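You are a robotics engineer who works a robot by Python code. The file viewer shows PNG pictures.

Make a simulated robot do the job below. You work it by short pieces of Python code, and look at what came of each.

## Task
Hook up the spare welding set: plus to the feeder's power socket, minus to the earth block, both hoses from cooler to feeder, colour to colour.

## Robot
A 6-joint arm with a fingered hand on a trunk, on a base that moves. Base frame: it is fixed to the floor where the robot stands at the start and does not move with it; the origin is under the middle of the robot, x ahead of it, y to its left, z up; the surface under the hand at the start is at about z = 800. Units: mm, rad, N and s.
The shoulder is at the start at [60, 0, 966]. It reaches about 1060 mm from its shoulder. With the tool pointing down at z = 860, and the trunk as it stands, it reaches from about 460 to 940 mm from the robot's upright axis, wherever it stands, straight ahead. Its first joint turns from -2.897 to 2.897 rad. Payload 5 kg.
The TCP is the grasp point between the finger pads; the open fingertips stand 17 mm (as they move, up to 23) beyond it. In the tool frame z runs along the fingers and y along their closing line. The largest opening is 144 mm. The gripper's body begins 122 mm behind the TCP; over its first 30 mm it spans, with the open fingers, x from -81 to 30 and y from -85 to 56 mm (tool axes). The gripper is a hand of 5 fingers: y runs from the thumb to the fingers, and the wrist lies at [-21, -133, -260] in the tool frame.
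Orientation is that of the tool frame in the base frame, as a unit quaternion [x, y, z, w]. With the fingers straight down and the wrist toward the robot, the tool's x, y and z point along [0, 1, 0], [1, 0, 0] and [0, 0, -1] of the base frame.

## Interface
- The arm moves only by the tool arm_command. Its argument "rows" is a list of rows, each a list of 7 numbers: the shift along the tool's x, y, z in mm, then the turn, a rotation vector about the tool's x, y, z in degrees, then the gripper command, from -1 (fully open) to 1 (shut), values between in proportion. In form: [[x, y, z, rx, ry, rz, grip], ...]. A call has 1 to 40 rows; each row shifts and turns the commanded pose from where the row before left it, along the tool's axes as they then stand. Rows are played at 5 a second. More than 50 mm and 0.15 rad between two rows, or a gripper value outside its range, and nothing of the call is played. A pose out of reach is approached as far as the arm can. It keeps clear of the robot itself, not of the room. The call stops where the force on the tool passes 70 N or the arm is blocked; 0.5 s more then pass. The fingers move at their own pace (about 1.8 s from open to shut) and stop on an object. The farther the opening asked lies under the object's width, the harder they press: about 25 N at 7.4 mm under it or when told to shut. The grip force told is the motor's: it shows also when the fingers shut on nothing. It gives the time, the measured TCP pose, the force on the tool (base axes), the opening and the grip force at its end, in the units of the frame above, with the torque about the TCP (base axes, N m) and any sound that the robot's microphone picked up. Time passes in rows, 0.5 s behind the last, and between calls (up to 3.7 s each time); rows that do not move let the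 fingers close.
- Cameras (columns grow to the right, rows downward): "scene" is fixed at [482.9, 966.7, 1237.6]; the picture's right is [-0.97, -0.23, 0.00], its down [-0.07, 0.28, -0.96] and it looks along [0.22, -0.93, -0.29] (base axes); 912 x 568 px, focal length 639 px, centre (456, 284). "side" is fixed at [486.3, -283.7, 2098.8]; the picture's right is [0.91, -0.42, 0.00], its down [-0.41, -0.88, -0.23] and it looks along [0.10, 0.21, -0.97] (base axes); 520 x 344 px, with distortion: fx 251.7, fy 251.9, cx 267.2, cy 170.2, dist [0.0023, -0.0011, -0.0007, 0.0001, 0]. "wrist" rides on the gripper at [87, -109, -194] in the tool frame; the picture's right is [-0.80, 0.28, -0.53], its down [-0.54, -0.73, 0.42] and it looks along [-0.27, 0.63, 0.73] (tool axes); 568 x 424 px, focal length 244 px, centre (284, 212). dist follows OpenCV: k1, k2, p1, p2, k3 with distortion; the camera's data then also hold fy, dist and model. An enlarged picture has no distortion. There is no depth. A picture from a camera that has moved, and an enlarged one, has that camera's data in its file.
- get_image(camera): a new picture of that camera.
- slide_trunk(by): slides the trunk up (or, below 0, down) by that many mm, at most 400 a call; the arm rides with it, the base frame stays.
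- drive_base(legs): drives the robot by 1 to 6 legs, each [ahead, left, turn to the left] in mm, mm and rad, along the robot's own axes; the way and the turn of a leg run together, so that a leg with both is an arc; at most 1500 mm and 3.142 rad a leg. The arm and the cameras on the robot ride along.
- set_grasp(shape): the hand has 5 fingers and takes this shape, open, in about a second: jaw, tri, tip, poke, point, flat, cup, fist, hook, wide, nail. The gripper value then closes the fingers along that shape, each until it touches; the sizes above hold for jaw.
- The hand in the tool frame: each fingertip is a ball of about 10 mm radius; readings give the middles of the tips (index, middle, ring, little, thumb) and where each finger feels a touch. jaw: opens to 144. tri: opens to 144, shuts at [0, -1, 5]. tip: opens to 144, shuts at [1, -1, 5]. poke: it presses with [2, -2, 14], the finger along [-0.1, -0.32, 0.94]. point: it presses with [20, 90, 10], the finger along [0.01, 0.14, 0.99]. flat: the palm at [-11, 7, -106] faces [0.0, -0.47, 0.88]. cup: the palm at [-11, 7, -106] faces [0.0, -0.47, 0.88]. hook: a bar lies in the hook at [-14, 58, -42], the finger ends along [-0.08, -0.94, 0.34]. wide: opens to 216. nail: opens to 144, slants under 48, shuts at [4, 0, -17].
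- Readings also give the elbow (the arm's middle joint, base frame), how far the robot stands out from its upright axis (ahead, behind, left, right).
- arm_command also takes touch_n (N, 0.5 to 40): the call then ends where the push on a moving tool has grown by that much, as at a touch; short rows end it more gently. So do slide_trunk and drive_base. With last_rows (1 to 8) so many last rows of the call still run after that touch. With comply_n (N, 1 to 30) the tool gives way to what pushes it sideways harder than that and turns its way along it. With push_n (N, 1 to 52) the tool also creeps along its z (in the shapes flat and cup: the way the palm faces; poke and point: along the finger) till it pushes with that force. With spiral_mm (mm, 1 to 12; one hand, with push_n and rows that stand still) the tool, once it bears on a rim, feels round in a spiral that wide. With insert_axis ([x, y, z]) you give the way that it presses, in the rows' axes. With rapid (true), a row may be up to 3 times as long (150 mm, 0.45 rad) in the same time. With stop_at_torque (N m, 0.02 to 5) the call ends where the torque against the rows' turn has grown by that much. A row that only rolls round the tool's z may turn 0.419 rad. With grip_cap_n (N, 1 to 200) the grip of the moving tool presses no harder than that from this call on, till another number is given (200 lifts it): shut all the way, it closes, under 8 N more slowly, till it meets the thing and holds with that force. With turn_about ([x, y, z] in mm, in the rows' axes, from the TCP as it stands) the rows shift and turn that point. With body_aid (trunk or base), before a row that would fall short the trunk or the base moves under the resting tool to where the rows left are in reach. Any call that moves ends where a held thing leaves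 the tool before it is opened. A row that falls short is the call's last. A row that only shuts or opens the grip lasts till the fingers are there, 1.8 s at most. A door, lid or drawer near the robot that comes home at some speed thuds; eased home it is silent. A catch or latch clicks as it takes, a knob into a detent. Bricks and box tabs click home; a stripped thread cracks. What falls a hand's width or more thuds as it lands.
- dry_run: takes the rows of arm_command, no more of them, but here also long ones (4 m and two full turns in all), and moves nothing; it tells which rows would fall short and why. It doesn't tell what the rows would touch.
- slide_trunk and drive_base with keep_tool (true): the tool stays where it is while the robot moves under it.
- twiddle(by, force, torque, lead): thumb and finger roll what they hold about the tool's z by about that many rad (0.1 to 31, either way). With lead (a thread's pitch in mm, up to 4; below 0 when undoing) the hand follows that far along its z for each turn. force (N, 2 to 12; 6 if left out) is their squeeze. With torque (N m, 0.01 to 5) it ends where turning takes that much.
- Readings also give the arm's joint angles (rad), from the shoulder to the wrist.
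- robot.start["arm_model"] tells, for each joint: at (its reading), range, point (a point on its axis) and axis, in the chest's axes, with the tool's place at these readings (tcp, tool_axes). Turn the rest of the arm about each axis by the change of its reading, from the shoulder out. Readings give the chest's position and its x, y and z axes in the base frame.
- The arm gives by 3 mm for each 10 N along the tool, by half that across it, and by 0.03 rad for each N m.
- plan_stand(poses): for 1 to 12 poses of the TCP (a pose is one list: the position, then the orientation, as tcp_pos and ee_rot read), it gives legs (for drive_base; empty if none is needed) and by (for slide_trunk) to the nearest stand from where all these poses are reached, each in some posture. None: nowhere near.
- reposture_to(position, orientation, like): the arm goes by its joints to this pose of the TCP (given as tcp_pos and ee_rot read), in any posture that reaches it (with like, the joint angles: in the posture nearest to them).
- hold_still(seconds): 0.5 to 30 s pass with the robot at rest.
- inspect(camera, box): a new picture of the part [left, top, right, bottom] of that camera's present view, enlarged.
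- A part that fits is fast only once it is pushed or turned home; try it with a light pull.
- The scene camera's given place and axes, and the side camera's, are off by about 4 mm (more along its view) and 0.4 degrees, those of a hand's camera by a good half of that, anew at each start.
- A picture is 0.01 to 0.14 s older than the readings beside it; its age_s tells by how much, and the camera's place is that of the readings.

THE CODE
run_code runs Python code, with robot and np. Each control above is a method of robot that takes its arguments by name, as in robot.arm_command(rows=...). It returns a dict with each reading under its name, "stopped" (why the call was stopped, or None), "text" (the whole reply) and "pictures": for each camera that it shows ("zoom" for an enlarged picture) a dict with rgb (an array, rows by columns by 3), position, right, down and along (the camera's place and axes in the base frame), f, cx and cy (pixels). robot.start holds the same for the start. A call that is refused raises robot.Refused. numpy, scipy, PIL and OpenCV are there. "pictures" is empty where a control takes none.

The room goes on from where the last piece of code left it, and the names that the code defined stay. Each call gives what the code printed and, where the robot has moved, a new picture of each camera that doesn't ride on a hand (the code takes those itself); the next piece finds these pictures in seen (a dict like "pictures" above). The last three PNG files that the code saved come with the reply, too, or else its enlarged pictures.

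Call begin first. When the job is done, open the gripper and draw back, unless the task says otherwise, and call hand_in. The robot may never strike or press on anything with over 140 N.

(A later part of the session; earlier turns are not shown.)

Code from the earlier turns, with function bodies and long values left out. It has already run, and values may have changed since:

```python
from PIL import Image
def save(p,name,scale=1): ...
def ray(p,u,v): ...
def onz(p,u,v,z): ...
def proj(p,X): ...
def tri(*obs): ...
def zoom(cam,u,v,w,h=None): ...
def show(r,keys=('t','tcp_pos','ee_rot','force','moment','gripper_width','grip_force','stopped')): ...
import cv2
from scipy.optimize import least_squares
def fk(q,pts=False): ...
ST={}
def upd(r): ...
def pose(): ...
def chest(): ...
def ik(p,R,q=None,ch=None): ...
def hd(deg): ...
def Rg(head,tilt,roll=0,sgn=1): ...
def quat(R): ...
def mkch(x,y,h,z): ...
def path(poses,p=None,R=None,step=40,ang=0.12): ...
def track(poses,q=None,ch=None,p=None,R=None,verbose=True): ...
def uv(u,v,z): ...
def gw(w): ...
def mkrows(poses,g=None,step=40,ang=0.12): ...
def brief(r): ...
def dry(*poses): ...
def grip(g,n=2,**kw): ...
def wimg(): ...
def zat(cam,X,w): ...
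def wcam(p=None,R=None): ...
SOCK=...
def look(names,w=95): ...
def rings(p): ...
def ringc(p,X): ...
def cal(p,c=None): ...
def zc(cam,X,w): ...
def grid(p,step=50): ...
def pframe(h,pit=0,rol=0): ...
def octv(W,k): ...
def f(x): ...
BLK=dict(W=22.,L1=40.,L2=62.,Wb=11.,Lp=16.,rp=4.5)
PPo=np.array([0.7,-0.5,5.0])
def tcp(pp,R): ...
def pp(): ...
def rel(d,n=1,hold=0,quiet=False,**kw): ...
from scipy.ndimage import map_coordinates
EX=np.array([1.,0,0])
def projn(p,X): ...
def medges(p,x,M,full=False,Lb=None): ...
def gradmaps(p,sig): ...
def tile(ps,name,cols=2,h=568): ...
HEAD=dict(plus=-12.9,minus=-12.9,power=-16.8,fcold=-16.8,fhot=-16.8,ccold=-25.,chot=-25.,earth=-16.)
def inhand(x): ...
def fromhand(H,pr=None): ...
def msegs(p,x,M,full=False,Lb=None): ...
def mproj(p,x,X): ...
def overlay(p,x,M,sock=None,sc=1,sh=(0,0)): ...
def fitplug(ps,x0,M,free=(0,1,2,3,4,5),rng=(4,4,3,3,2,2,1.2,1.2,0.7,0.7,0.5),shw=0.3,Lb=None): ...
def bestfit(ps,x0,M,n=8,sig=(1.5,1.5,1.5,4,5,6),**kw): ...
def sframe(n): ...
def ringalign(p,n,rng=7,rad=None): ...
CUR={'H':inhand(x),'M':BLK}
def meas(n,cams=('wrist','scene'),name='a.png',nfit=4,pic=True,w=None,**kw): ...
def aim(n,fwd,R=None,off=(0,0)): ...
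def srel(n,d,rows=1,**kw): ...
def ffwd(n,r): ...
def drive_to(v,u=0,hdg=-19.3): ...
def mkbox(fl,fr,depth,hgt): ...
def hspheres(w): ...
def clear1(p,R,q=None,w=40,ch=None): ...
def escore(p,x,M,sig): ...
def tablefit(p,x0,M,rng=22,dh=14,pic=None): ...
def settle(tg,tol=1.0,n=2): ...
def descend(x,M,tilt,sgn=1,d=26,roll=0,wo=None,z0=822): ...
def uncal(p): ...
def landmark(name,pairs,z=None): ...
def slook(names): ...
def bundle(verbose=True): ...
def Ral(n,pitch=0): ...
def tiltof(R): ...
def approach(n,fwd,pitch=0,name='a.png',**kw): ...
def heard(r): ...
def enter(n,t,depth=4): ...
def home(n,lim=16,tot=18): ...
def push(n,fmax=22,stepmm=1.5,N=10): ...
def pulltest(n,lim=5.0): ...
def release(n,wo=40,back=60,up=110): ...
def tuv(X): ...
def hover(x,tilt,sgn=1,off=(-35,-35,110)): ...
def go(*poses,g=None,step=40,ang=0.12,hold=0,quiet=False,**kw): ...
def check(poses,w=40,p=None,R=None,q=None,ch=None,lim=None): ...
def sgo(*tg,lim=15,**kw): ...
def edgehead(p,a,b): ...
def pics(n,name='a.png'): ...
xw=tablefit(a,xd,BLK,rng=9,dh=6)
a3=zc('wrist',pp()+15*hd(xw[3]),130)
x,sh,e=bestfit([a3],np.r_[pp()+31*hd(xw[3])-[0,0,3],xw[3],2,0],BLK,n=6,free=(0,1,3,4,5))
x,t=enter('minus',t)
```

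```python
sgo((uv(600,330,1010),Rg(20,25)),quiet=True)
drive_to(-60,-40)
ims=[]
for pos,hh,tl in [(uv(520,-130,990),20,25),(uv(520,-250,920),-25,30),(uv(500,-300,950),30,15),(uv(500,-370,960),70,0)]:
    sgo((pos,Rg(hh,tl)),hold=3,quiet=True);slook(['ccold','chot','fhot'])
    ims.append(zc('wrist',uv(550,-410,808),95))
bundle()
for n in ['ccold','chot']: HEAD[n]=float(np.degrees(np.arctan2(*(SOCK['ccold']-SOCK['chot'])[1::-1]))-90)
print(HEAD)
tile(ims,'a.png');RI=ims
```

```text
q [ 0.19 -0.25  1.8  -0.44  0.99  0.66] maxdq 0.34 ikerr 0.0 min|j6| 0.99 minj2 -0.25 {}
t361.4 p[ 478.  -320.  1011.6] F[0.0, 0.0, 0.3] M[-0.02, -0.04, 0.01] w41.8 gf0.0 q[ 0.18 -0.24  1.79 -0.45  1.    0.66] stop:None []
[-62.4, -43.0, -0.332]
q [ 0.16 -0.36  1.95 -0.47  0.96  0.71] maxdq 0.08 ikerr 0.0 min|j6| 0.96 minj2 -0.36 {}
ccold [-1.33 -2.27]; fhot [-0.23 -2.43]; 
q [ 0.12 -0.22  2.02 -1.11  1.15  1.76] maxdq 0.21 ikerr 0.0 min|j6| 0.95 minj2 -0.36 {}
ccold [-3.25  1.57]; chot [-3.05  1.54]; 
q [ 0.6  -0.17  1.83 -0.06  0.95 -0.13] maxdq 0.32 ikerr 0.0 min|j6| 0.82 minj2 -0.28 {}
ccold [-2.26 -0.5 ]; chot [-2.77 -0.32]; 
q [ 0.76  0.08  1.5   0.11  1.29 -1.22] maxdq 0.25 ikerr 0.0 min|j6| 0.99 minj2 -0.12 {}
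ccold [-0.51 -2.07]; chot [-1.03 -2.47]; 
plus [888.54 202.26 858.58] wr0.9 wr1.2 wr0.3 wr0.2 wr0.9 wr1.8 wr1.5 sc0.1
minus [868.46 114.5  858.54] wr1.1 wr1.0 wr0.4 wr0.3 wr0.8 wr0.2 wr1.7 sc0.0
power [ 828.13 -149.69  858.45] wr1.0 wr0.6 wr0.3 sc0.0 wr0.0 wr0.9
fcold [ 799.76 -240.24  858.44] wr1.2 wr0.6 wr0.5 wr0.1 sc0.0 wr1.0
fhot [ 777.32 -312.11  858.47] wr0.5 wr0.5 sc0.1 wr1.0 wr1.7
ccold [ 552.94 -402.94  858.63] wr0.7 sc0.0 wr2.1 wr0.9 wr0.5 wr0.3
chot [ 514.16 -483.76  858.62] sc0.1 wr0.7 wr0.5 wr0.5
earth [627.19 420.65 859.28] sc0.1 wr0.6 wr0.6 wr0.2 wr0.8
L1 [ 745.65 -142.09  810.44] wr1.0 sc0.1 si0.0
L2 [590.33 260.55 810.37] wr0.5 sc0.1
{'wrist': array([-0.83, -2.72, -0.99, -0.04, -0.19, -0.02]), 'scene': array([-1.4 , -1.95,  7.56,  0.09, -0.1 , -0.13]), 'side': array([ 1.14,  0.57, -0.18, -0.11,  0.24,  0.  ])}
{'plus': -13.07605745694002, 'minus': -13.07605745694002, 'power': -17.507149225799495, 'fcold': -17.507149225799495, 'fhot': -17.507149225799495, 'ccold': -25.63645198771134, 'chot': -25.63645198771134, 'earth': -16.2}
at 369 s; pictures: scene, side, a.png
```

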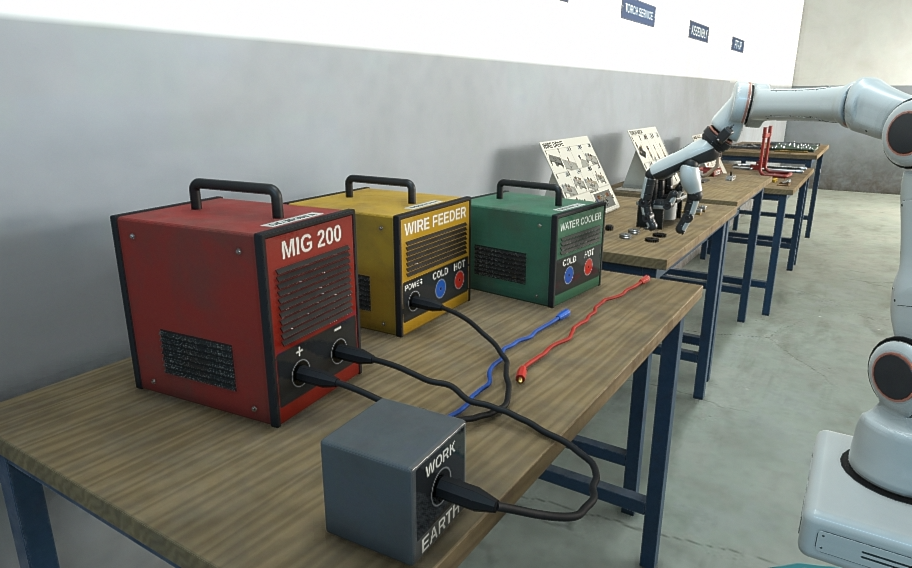

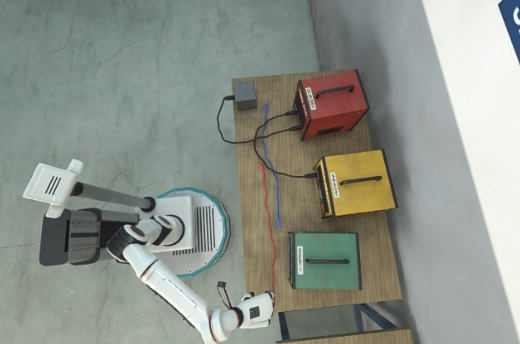

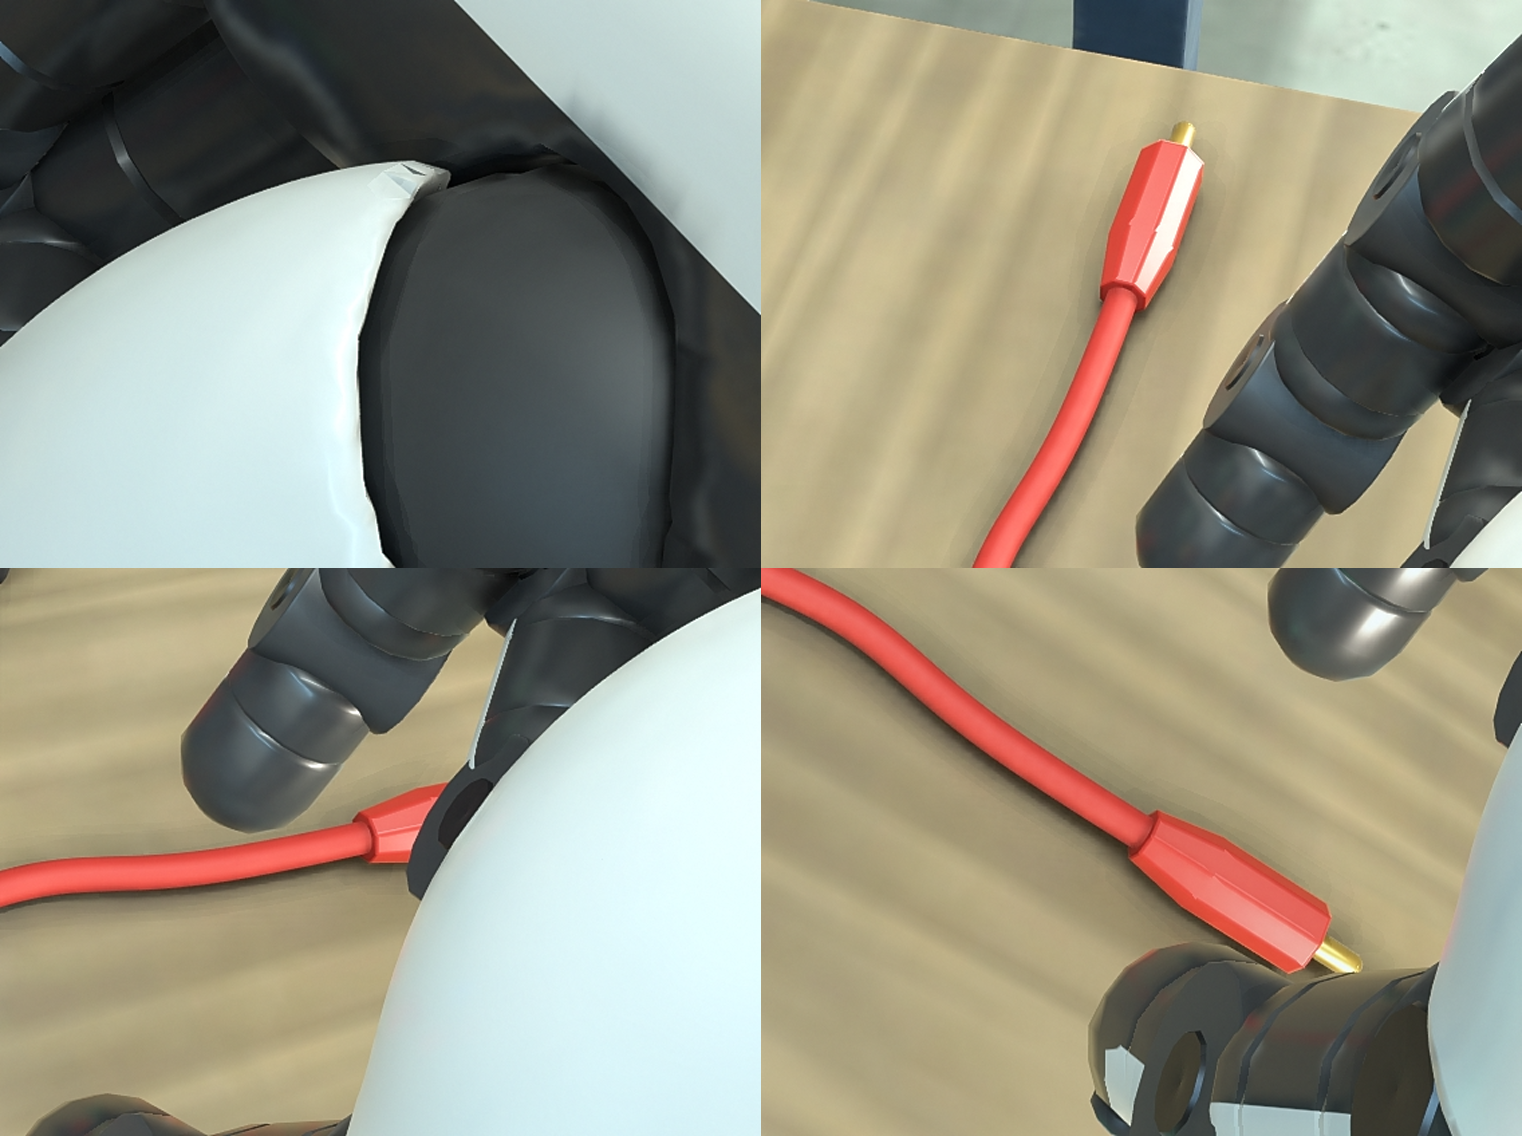

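```python
HOS=dict(W=16.,L1=29.,L2=45.,Wb=9.,Lp=14.,rp=2.75);ZH=808.3
x0=np.r_[uv(552,-428,ZH),-113,0,0]
sgo((uv(500,-440,930),Rg(70,0)),hold=3,quiet=True)
a=zc('wrist',x0[:3]-15*hd(x0[3]),95)
ps=[a,RI[3],RI[1]]
xs_=[tablefit(p,x0,HOS,rng=15,dh=8) for p in ps]
def dimscore(M,xs_):
    tot=0
    for p,x in zip(ps,xs_):
        X,D,ws,A,B,C=escore(p,x,M,1.5);q=mproj(p,x,X);d=mproj(p,x,X+D*.1)-q;ns=np.c_[-d[:,1],d[:,0]];ns/=np.linalg.norm(ns,axis=1)[:,None]
        g=lambda I:map_coordinates(I,[q[:,1]-.5,q[:,0]-.5],order=1)
        gn=np.sqrt(np.maximum(g(A)*ns[:,0]**2+2*g(B)*ns[:,0]*ns[:,1]+g(C)*ns[:,1]**2,0));tot+=(np.minimum(gn,14)*ws).sum()
    return tot
for it in range(3):
    for k,rg in dict(W=1.5,rp=0.6,Lp=3,L1=3,L2=3,Wb=2).items():
        c=[HOS[k]+d for d in np.linspace(-rg,rg,13)/(it+1)];HOS[k]=float(max(c,key=lambda v:dimscore({**HOS,k:v},xs_)))
    xs_=[fitplug([p],x,HOS,free=(0,1,3,5),rng=(1,0.7,0.5))[0] for p,x in zip(ps,xs_)]
print(HOS,xs_)
tile([overlay(p,x,HOS,None,2)[150:700,250:900] for p,x in zip(ps,xs_)],'a.png',cols=3,h=520)
```

```text
q [ 0.86  0.23  1.4   0.16  1.31 -1.34] maxdq 0.05 ikerr 0.0 min|j6| 1.30 minj2 0.13 {}
table fit [ 374.7  -603.9   808.3  -110.87    0.      3.31] score 81
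table fit [ 378.35 -593.    808.3  -117.87    0.      6.88] score 64
table fit [ 380.15 -596.25  808.3  -110.46    0.      7.31] score 90
{'W': 15.5, 'L1': 23.5, 'L2': 50.25, 'Wb': 8.944444444444445, 'Lp': 14.0, 'rp': 2.65} [array([ 374.7 , -604.01,  808.3 , -110.78,    0.  ,    1.29]), array([ 378.27, -593.  ,  808.3 , -117.48,    0.  ,    9.28]), array([ 380.11, -596.3 ,  808.3 , -110.56,    0.  ,    6.26])]
at 371 s; pictures: scene, side, a.png
```

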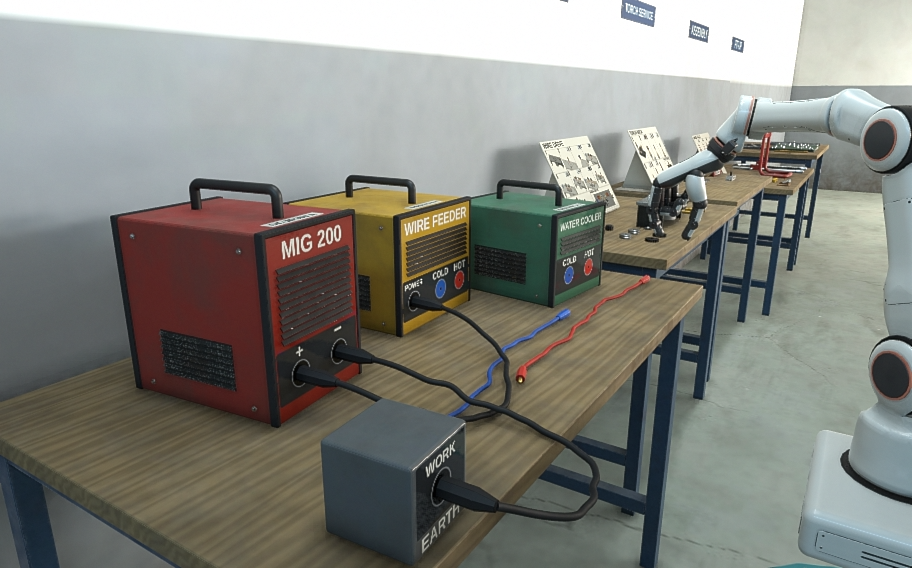

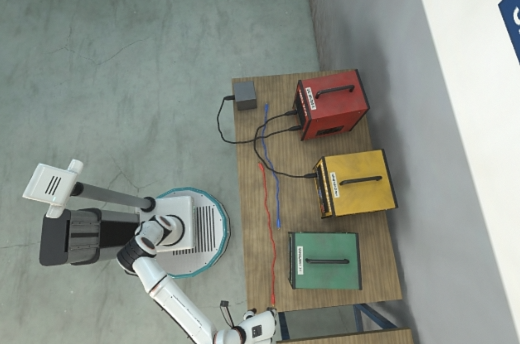

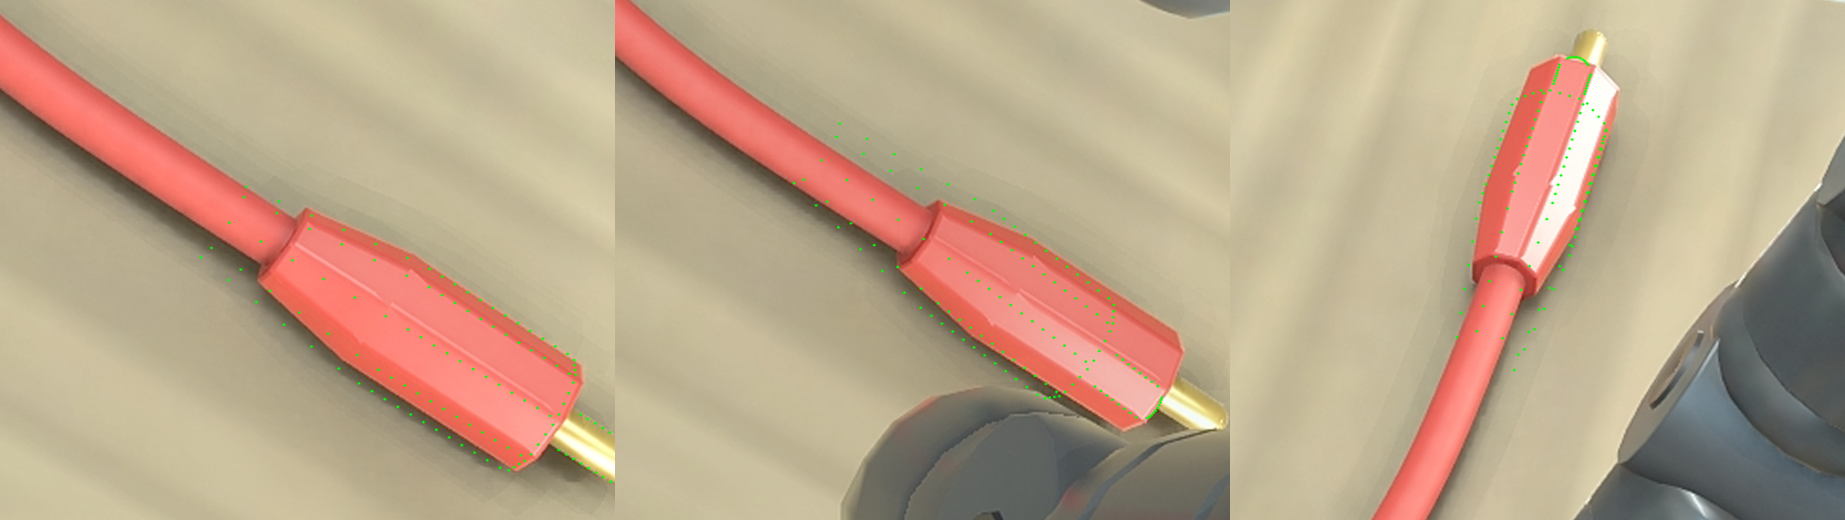

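```python
im=cv2.resize(a['rgb'][150:390,220:520],None,fx=4,fy=4,interpolation=cv2.INTER_CUBIC)
g=im.astype(np.float32);g=np.clip(g+2.5*(g-cv2.GaussianBlur(g,(0,0),6)),0,255).astype(np.uint8)
Image.fromarray(grid(g)).save('a.png')
```

```text
at 371 s; pictures: a.png
```

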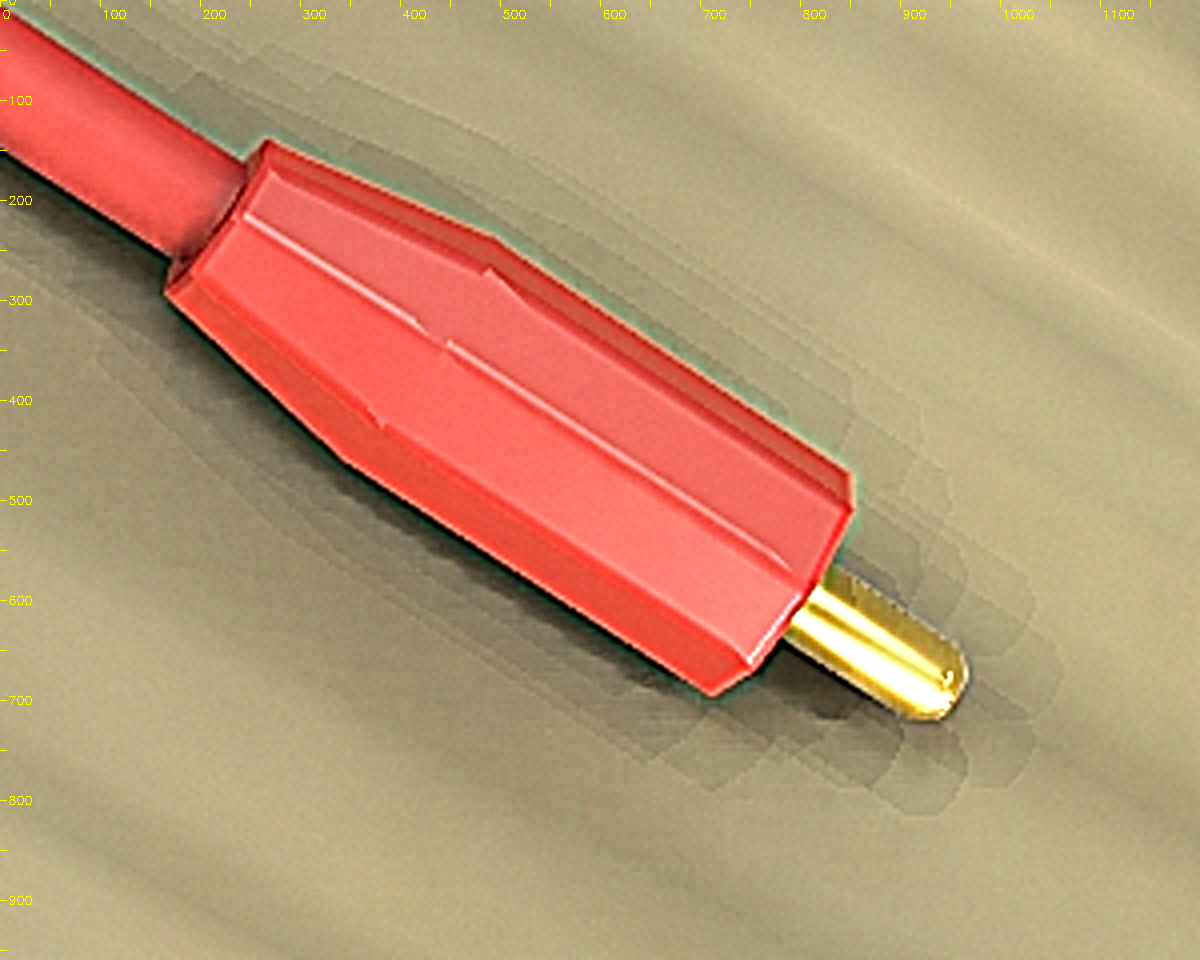

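```python
KP=[(0,[(850,473),(853,511),(812,588),(754,668),(711,695)]),(1,[(497,238),(490,270),(445,343),(381,428),(342,457)]),(2,[(268,140),(270,168),(243,214),(197,268),(165,293)])]
def f(y):
    x=np.r_[y[:2],800.3+y[4]/2,y[2],0,y[3]];W,L1,L2,Wb,Lp=y[4:];X=[];Q=[]
    for s_,pts in KP:
        for k,q in enumerate(pts): X.append(octv(Wb if s_==2 else W,k)-EX*[0,L1,L2][s_]);Q.append(q)
    X.append(EX*Lp);Q.append((940,688))
    return (mproj(a,x,np.array(X))-(np.array(Q)/4+[220,150])).ravel()
s=least_squares(f,[374,-604,-111,0,16,25,40,10,13]);print(s.x,np.abs(s.fun).max())
HOS=dict(W=s.x[4],L1=s.x[5],L2=s.x[6],Wb=s.x[7],Lp=s.x[8],rp=2.6);ZH=800.3+HOS['W']/2
x0=np.r_[s.x[:2],ZH,s.x[2],0,0]
xs_=[tablefit(p,x0,HOS,rng=8,dh=4) for p in ps]
tile([overlay(p,x,HOS,None,2)[150:800,250:1050] for p,x in zip(ps,xs_)],'a.png',cols=3,h=500)
```

```text
[ 374.72 -605.57 -112.95   -0.68   14.58   26.99   41.3     9.84   12.22] 1.5235764269680203
table fit [ 374.61 -605.81  807.59 -112.57    0.     -1.56] score 102
table fit [ 375.4  -605.57  807.59 -112.83    0.      2.24] score 93
table fit [ 376.49 -605.02  807.59 -113.69    0.     10.34] score 102
at 371 s; pictures: a.png
```

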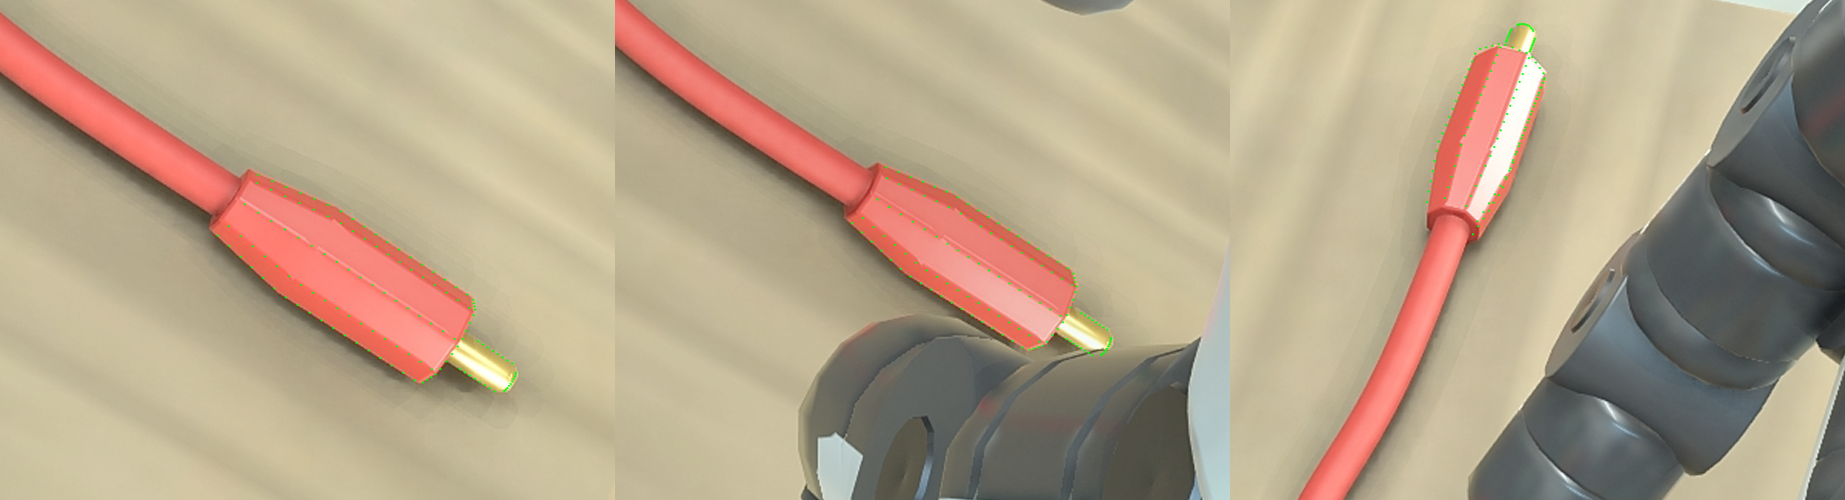

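```python
HOS.update(W=14.8,L1=27.,L2=41.5,Wb=9.9,Lp=12.3,rp=2.55);ZH=807.6
xw=xs_[0];gp=xw[:3]-17*hd(xw[3]);R=Rg(xw[3],0,0,-1)
check([tcp([*gp[:2],865],R),tcp([*gp[:2],813],R)],30,lim=15)
descend(xw,HOS,0,-1,17,wo=28)
a1=zc('wrist',pp(),95);b1=zc('scene',pp(),100)
r=grip(1.0,n=6,grip_cap_n=10);print(r['fingertips'])
a2=zc('wrist',pp(),95);b2=zc('scene',pp(),100)
r=rel([0,0,20],n=4,hold=2);print(r['fingertips'])
r=upd(robot.hold_still(seconds=4));brief(r)
a3=zc('wrist',pp(),95);b3=zc('scene',pp(),100)
tile([a1,a2,a3]+[p['rgb'][:,76:837] for p in(b1,b2,b3)],'a.png',cols=3,h=450)
```

```text
q [ 0.77  0.33  1.53  0.29  0.98 -1.24] maxdq 0.07 ikerr 0.0 min|j6| 0.98 minj2 0.25 {'table': (56, 'dip')}
down: pinch-gp [ 1.29  0.9  13.4 ] ['touch: [[3.8, 25.4, 18.0], -, -, -, -]'] [-0.6, -1.0, 0.5] True
t380.1 p[ 380.8 -591.8  819. ] F[0.4, -0.1, -0.4] M[0.01, 0.04, 0.01] w9.8 gf10.2 q[ 0.77  0.33  1.52  0.28  0.98 -1.24] stop:None ['mean force: [0.05, -0.11, 0.44]', 'touch: [[0.5, 7.3, 7.5], -, -, -, [0.2, -8.2, 8.2]]']
[[1.2, 14.7, 5.8], [-12.2, -4.6, -81.7], [-36.3, -8.2, -92.4], [-52.3, -7.9, -99.5], [-0.2, -15.9, 3.8]]
t381.4 p[ 381.1 -592.   837.2] F[-0.5, 1.2, -0.3] M[0.0, -0.01, 0.05] w9.8 gf9.8 q[ 0.76  0.32  1.49  0.24  1.03 -1.22] stop:None ['mean force: [0.15, -0.09, -0.19]', 'touch: [[0.8, 7.3, 6.2], -, -, -, [0.1, -8.1, 7.5]]']
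[[1.2, 14.7, 5.8], [-12.2, -4.6, -81.7], [-35.9, -7.0, -93.5], [-52.3, -7.9, -99.5], [-0.2, -15.9, 3.8]]
t385.4 p[ 381.1 -592.   837.1] F[0.1, -0.2, -1.1] M[-0.04, 0.04, -0.03] w10.1 gf9.8 q[ 0.76  0.32  1.49  0.24  1.03 -1.22] stop:None ['mean force: [0.1, 0.26, -0.31]', 'touch: [[1.1, 7.3, 7.5], -, -, -, [1.1, -7.8, 7.7]]']
at 385 s; pictures: scene, side, a.png
```

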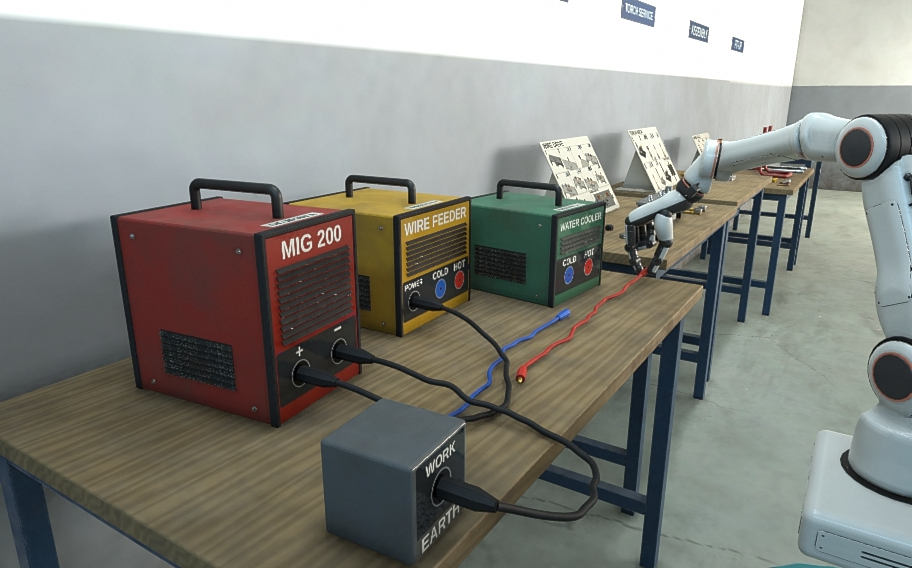

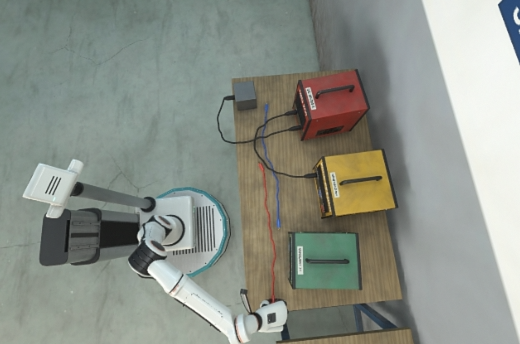

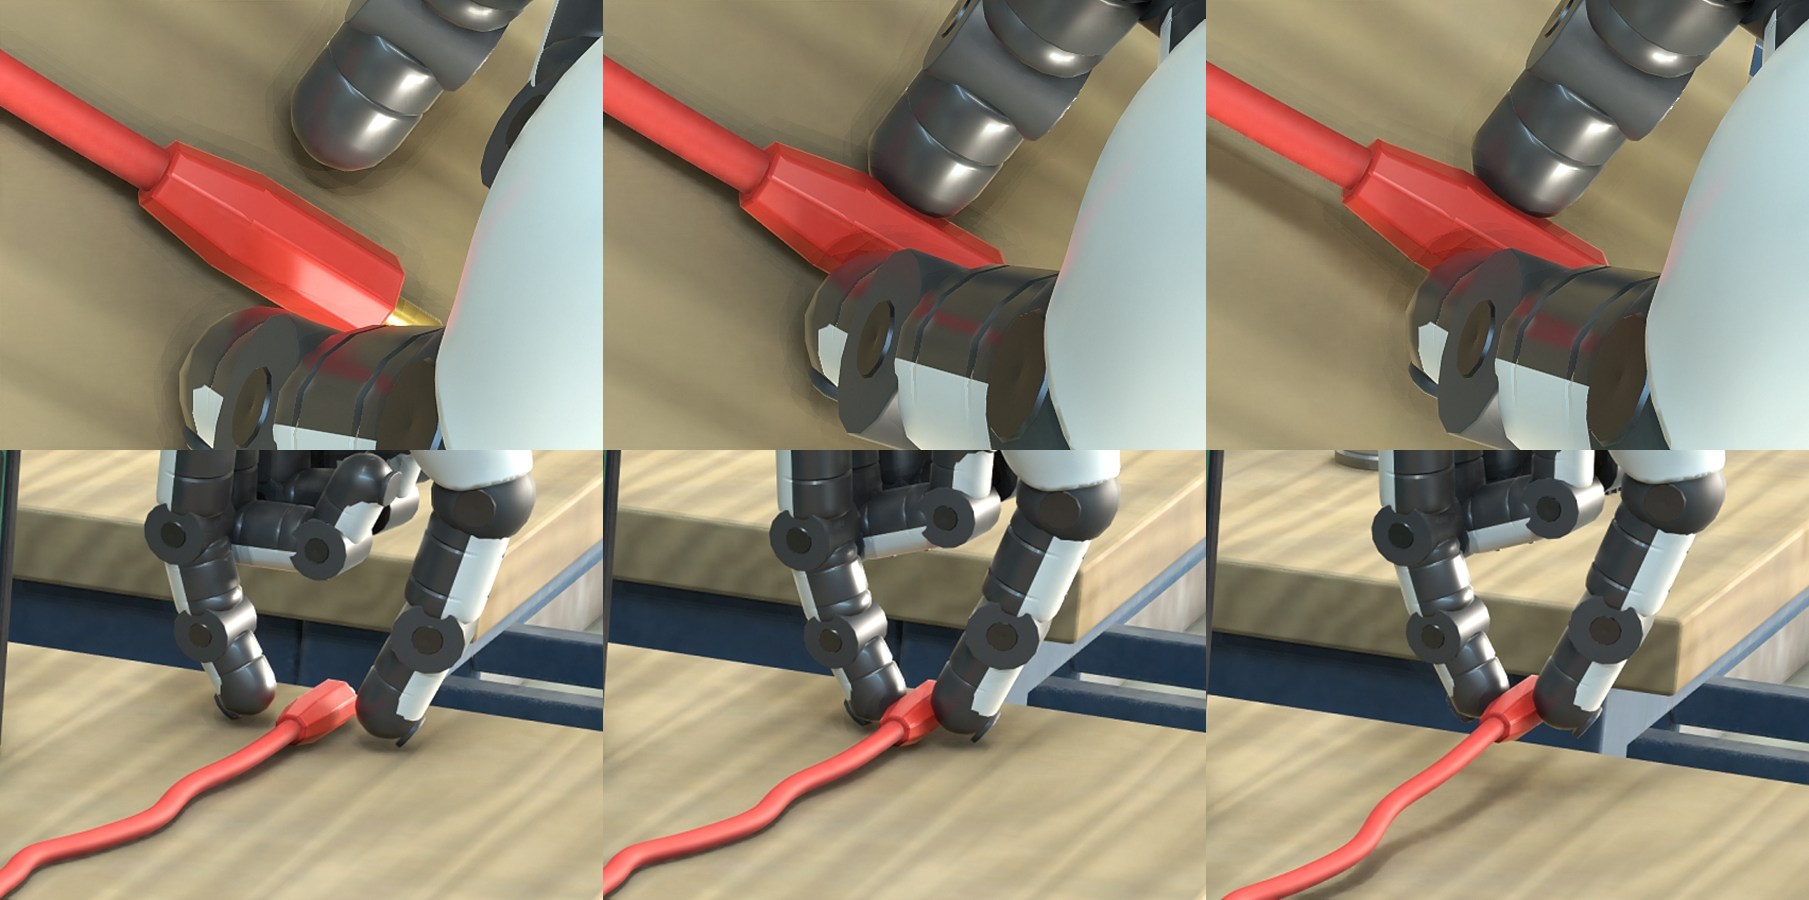

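```python
tg=[tcp(uv(548,-440,850),Rg(-105,0,0,-1)),tcp(uv(548,-420,860),Rg(-60,8,0,-1)),tcp(uv(550,-360,850),Rg(-32,10,0,-1)),tcp(uv(550,-355,828),Rg(-32,10,0,-1))]
check(tg+[tcp(uv(550,-355,814),Rg(-32,10,0,-1))],28,lim=15);dry(*tg)
go(*tg,step=10,ang=0.06,hold=1)
r=rel([0,0,-20],n=12,touch_n=2.5,quiet=True);print(pp(),ST['gripper_width'])
i1=zc('wrist',pp(),110)
r=grip(gw(30),3)
i2=zc('wrist',pp(),110)
rel(uv(-10,0,80),n=5)
tile([i1,i2,zc('side',uv(560,0,800),220)],'a.png',cols=3,h=450)
```

```text
q [ 0.72  0.57  1.18  0.01  1.94 -2.81] maxdq 0.20 ikerr 0.0 min|j6| 1.19 minj2 0.36 {'cool': (15, 'pip'), 'table': (59, 'dip')}
every row is in reach
fingertips at the last pose, as now bent (base frame): [[410.0, -504.0, 828.0], [398.0, -517.0, 918.0], [414.0, -531.0, 931.0], [426.0, -541.0, 941.0], [393.0, -530.0, 830.0]]
t391.8 p[ 402.7 -516.1  833.6] F[0.2, -0.5, 0.3] M[0.02, 0.0, -0.04] w9.9 gf9.7 q[ 0.72  0.56  1.15 -0.    1.97 -2.8 ] stop:None ['touch: [[0.9, 6.4, 7.7], -, -, -, [-0.1, -7.4, 8.6]]']
[ 401.2  -517.53  814.46] 9.9
t396.7 p[ 401.5 -517.   819.3] F[-0.1, 0.7, -0.1] M[-0.01, 0.0, -0.03] w30.7 gf0.0 q[ 0.72  0.57  1.18  0.01  1.93 -2.8 ] stop:None ['mean force: [-0.05, -0.15, 0.39]']
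t398.2 p[ 393.7 -514.2  900.9] F[0.6, -0.4, -0.6] M[0.0, 0.0, -0.04] w30.5 gf0.1 q[ 0.74  0.54  1.02 -0.1   2.16 -2.83] stop:None []
at 398 s; pictures: scene, side, a.png
```

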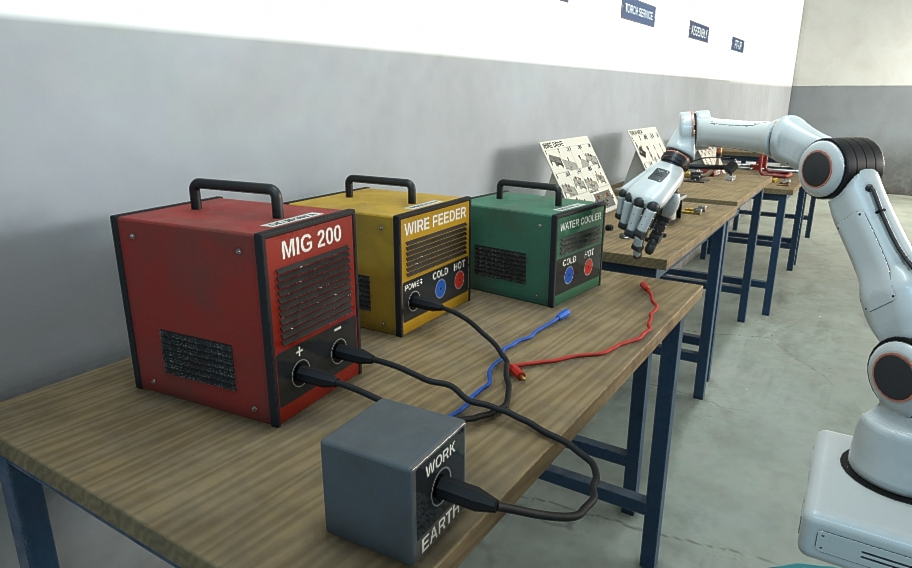

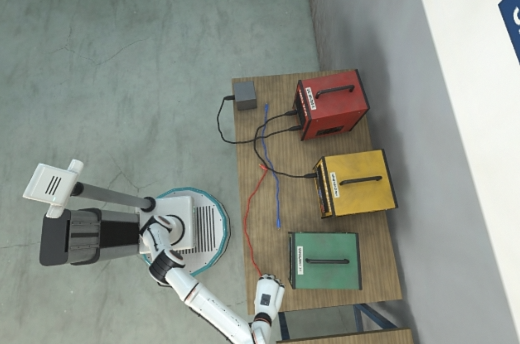

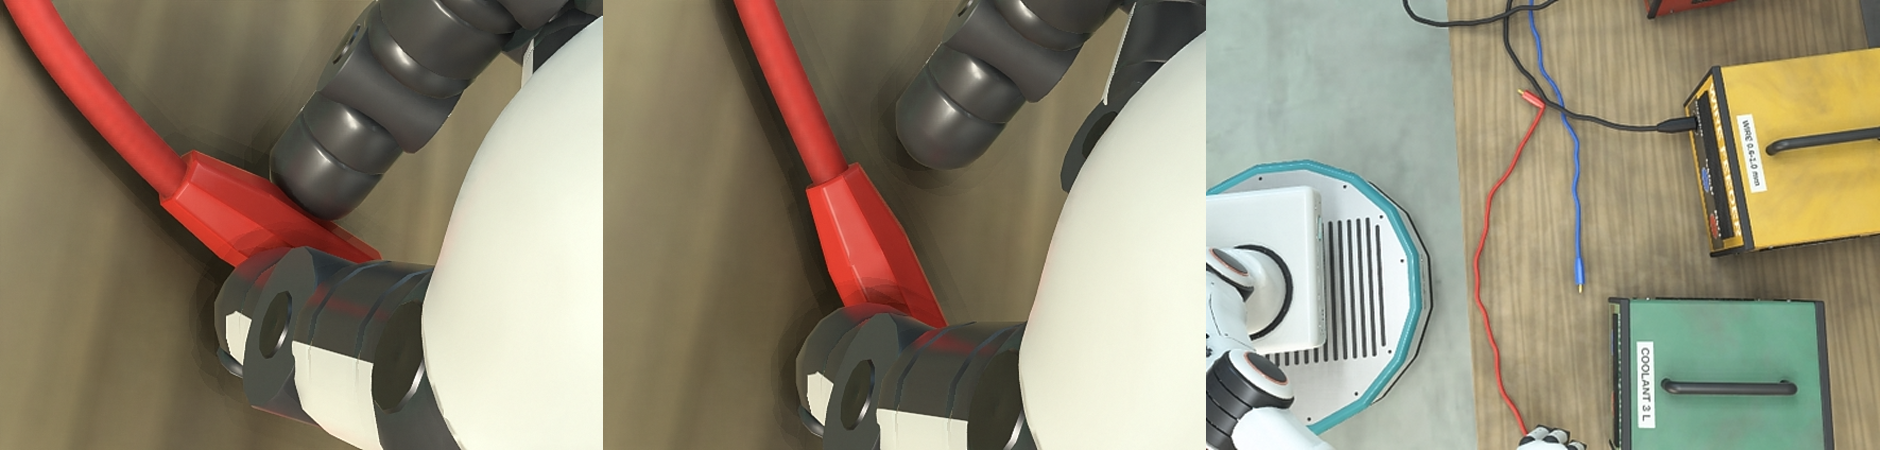

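```python
sgo((uv(500,-370,960),Rg(110,0)),(uv(500,-350,980),Rg(40,10)),(uv(500,-300,950),Rg(-40,25)),hold=3,quiet=True)
x0=np.r_[uv(560,-375,ZH),-68,0,0]
a=zc('wrist',x0[:3]-15*hd(x0[3]),110);xw=tablefit(a,x0,HOS,rng=21,dh=16);print(tuv(xw[:3]))
save({'rgb':overlay(a,xw,HOS,None,2)},'a.png')
gp=xw[:3]-19*hd(xw[3])
for tl in (22,26,30):
    R=Rg(xw[3],tl);check([tcp([*gp[:2],900],R),tcp([*gp[:2],814],R)],28)
```

```text
q [ 0.17 -0.1   1.81 -1.2   1.49  1.66] maxdq 0.28 ikerr 0.0 min|j6| 0.94 minj2 -0.21 {'cool': (28, 'pip')}
table fit [ 387.86 -552.11  807.6   -77.85    0.      1.65] score 118
[ 548.55 -392.89  807.6 ]
q [ 0.25  0.44  1.44 -1.29  1.87  2.  ] maxdq 0.14 ikerr 0.0 min|j6| 1.59 minj2 -0.01 {'cool': (14, 'cam'), 'table': (44, 'dip')}
q [ 0.23  0.42  1.5  -1.31  1.81  2.11] maxdq 0.12 ikerr 0.0 min|j6| 1.58 minj2 -0.02 {'cool': (16, 'cam'), 'table': (38, 'pip')}
q [ 0.21  0.39  1.56 -1.33  1.77  2.22] maxdq 0.11 ikerr 0.0 min|j6| 1.56 minj2 -0.03 {'cool': (18, 'cam'), 'table': (32, 'pip')}
at 405 s; pictures: scene, side, a.png
```

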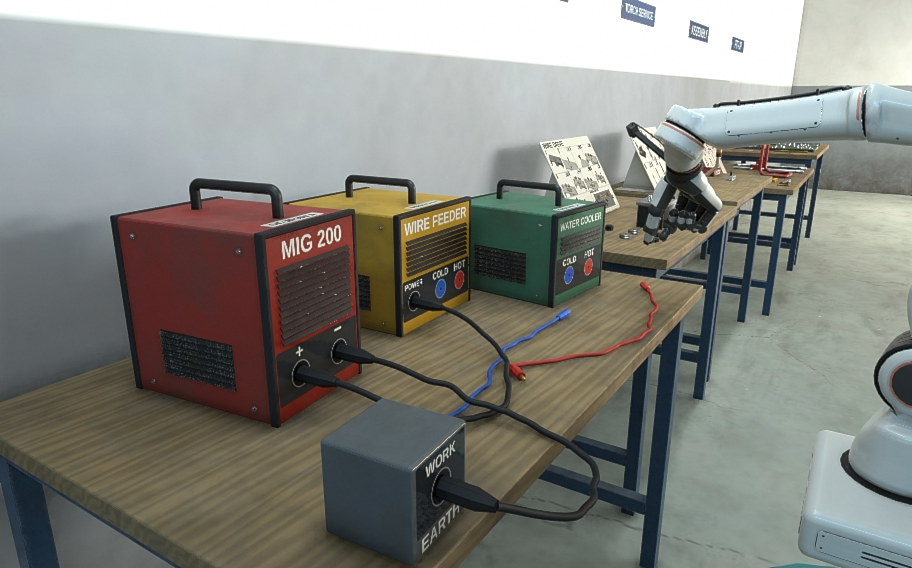

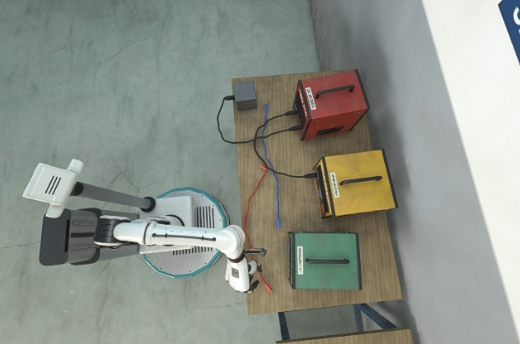

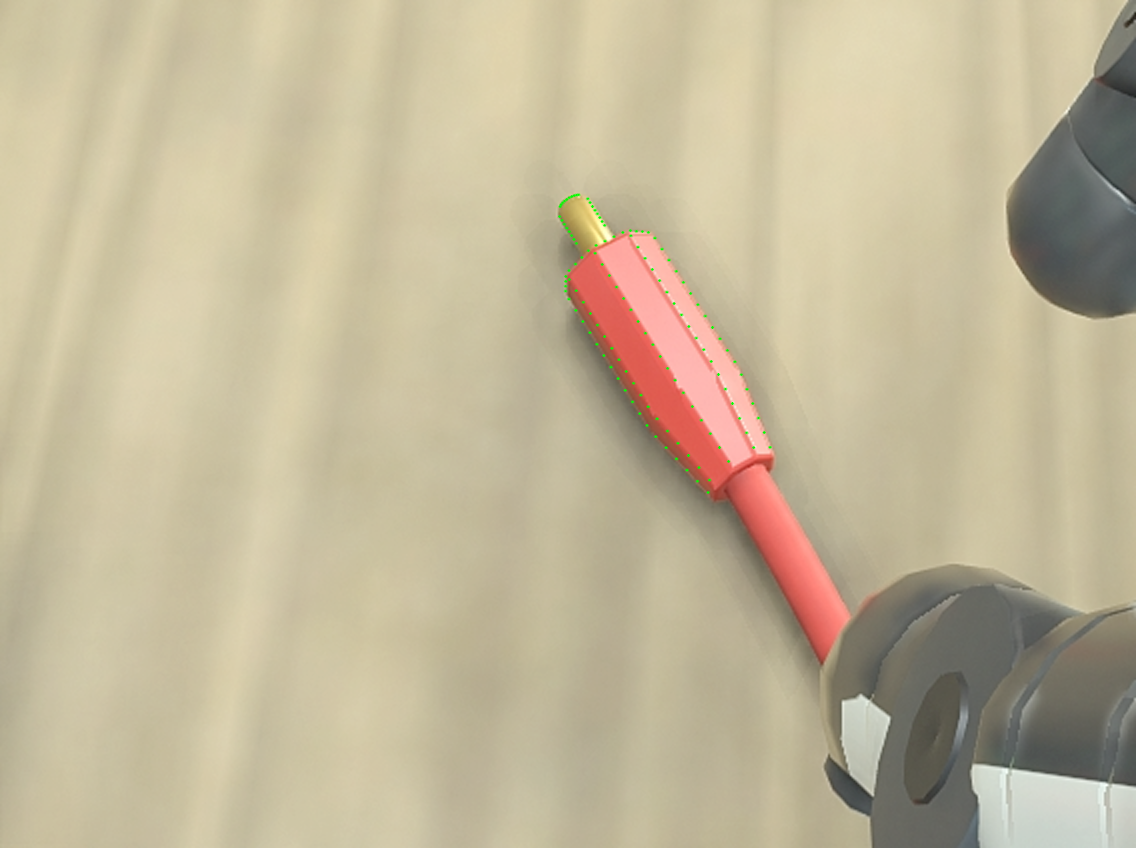

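```python
def hosepick(xw,tilt=28,d=20,sgn=1,wo=28,cap=10,lift=25,name='a.png'):
    gp=xw[:3]-d*hd(xw[3]);R=Rg(xw[3],tilt,0,sgn)
    check([tcp([*gp[:2],865],R),tcp([*gp[:2],814],R)],wo,lim=12)
    go(tcp([*gp[:2],850],R),g=gw(wo),hold=1,quiet=True)
    r=go(tcp([*gp[:2],832],R),touch_n=4,step=10,hold=2,quiet=True)
    if r['stopped']: raise RuntimeError('early touch')
    a0=zc('wrist',xw[:3]-12*hd(xw[3]),95);x1=tablefit(a0,xw,HOS,rng=4.5,dh=2)
    e=(x1[:3]-d*hd(x1[3]))-(a0['pose'][0]+a0['pose'][1]@PPo);print('corr',e[:2])
    if np.linalg.norm(e[:2])>7: raise RuntimeError('large correction')
    rel([e[0],e[1],-6],n=2,quiet=True)
    r=rel([0,0,-20],n=14,touch_n=2.5,quiet=True);print('down',pp(),[l for l in r['text'].split('\n') if l.startswith('touch')])
    rel([0,0,-0.8],quiet=True)
    a1=zc('wrist',pp()+5*hd(xw[3]),95)
    r=grip(1.0,n=6,grip_cap_n=cap);a2=zc('wrist',pp()+5*hd(xw[3]),95)
    r=rel([0,0,lift],n=4,hold=3);print(r['fingertips'][0],r['fingertips'][4])
    a3=zc('wrist',pp()+5*hd(xw[3]),95);b3=zc('scene',pp(),110)
    x,sh,e=bestfit([a3],np.r_[pp()+d*hd(x1[3])-[0,0,6.5],x1[3],2,0],HOS,n=6,free=(0,1,3,4,5));print('held',x,e,pframe(x[3]).T@(x[:3]-pp()))
    CUR.update(H=inhand(x),M=HOS)
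    tile([overlay(a0,x1,HOS),a1,a2,overlay(a3,x,HOS),b3],name,cols=3,h=424)
hosepick(xw)
```

```text
q [ 0.22  0.4   1.53 -1.32  1.79  2.17] maxdq 0.11 ikerr 0.0 min|j6| 1.55 minj2 -0.02 {'cool': (17, 'cam'), 'table': (35, 'pip')}
table fit [ 386.63 -552.17  807.6   -77.86    0.      1.2 ] score 95
corr [-1.38  2.49]
down [ 383.4  -531.71  814.12] ['touch: [-, -, -, -, [-7.4, -27.6, 16.7]]']
t415.4 p[ 381.2 -528.3  818.5] F[0.4, 0.6, 2.7] M[-0.03, -0.03, 0.0] w7.9 gf4.8 q[ 0.22  0.39  1.54 -1.32  1.79  2.17] stop:None ['mean force: [0.59, 0.08, 2.39]', 'touch: [[-0.2, 6.7, 8.8], -, -, -, [-2.1, -10.1, 10.2]]']
t416.6 p[ 380.  -527.9  832. ] F[-1.2, 0.4, 0.2] M[-0.01, 0.03, 0.0] w0.0 gf4.3 q[ 0.22  0.38  1.52 -1.33  1.82  2.14] stop:stopped in row 4: the held thing left the tool; the commanded pose is now the measured one ['stopped in row 4: the held thing left the tool; the commanded pose is now the measured one']
[2.0, 8.5, 5.7] [-0.2, -11.7, 3.7]
held [ 387.11 -548.06  821.42  -85.13  -11.03   15.78] 34.07947406225331 [17.79  4.51 -6.5 ]
at 417 s; pictures: scene, side, a.png
```

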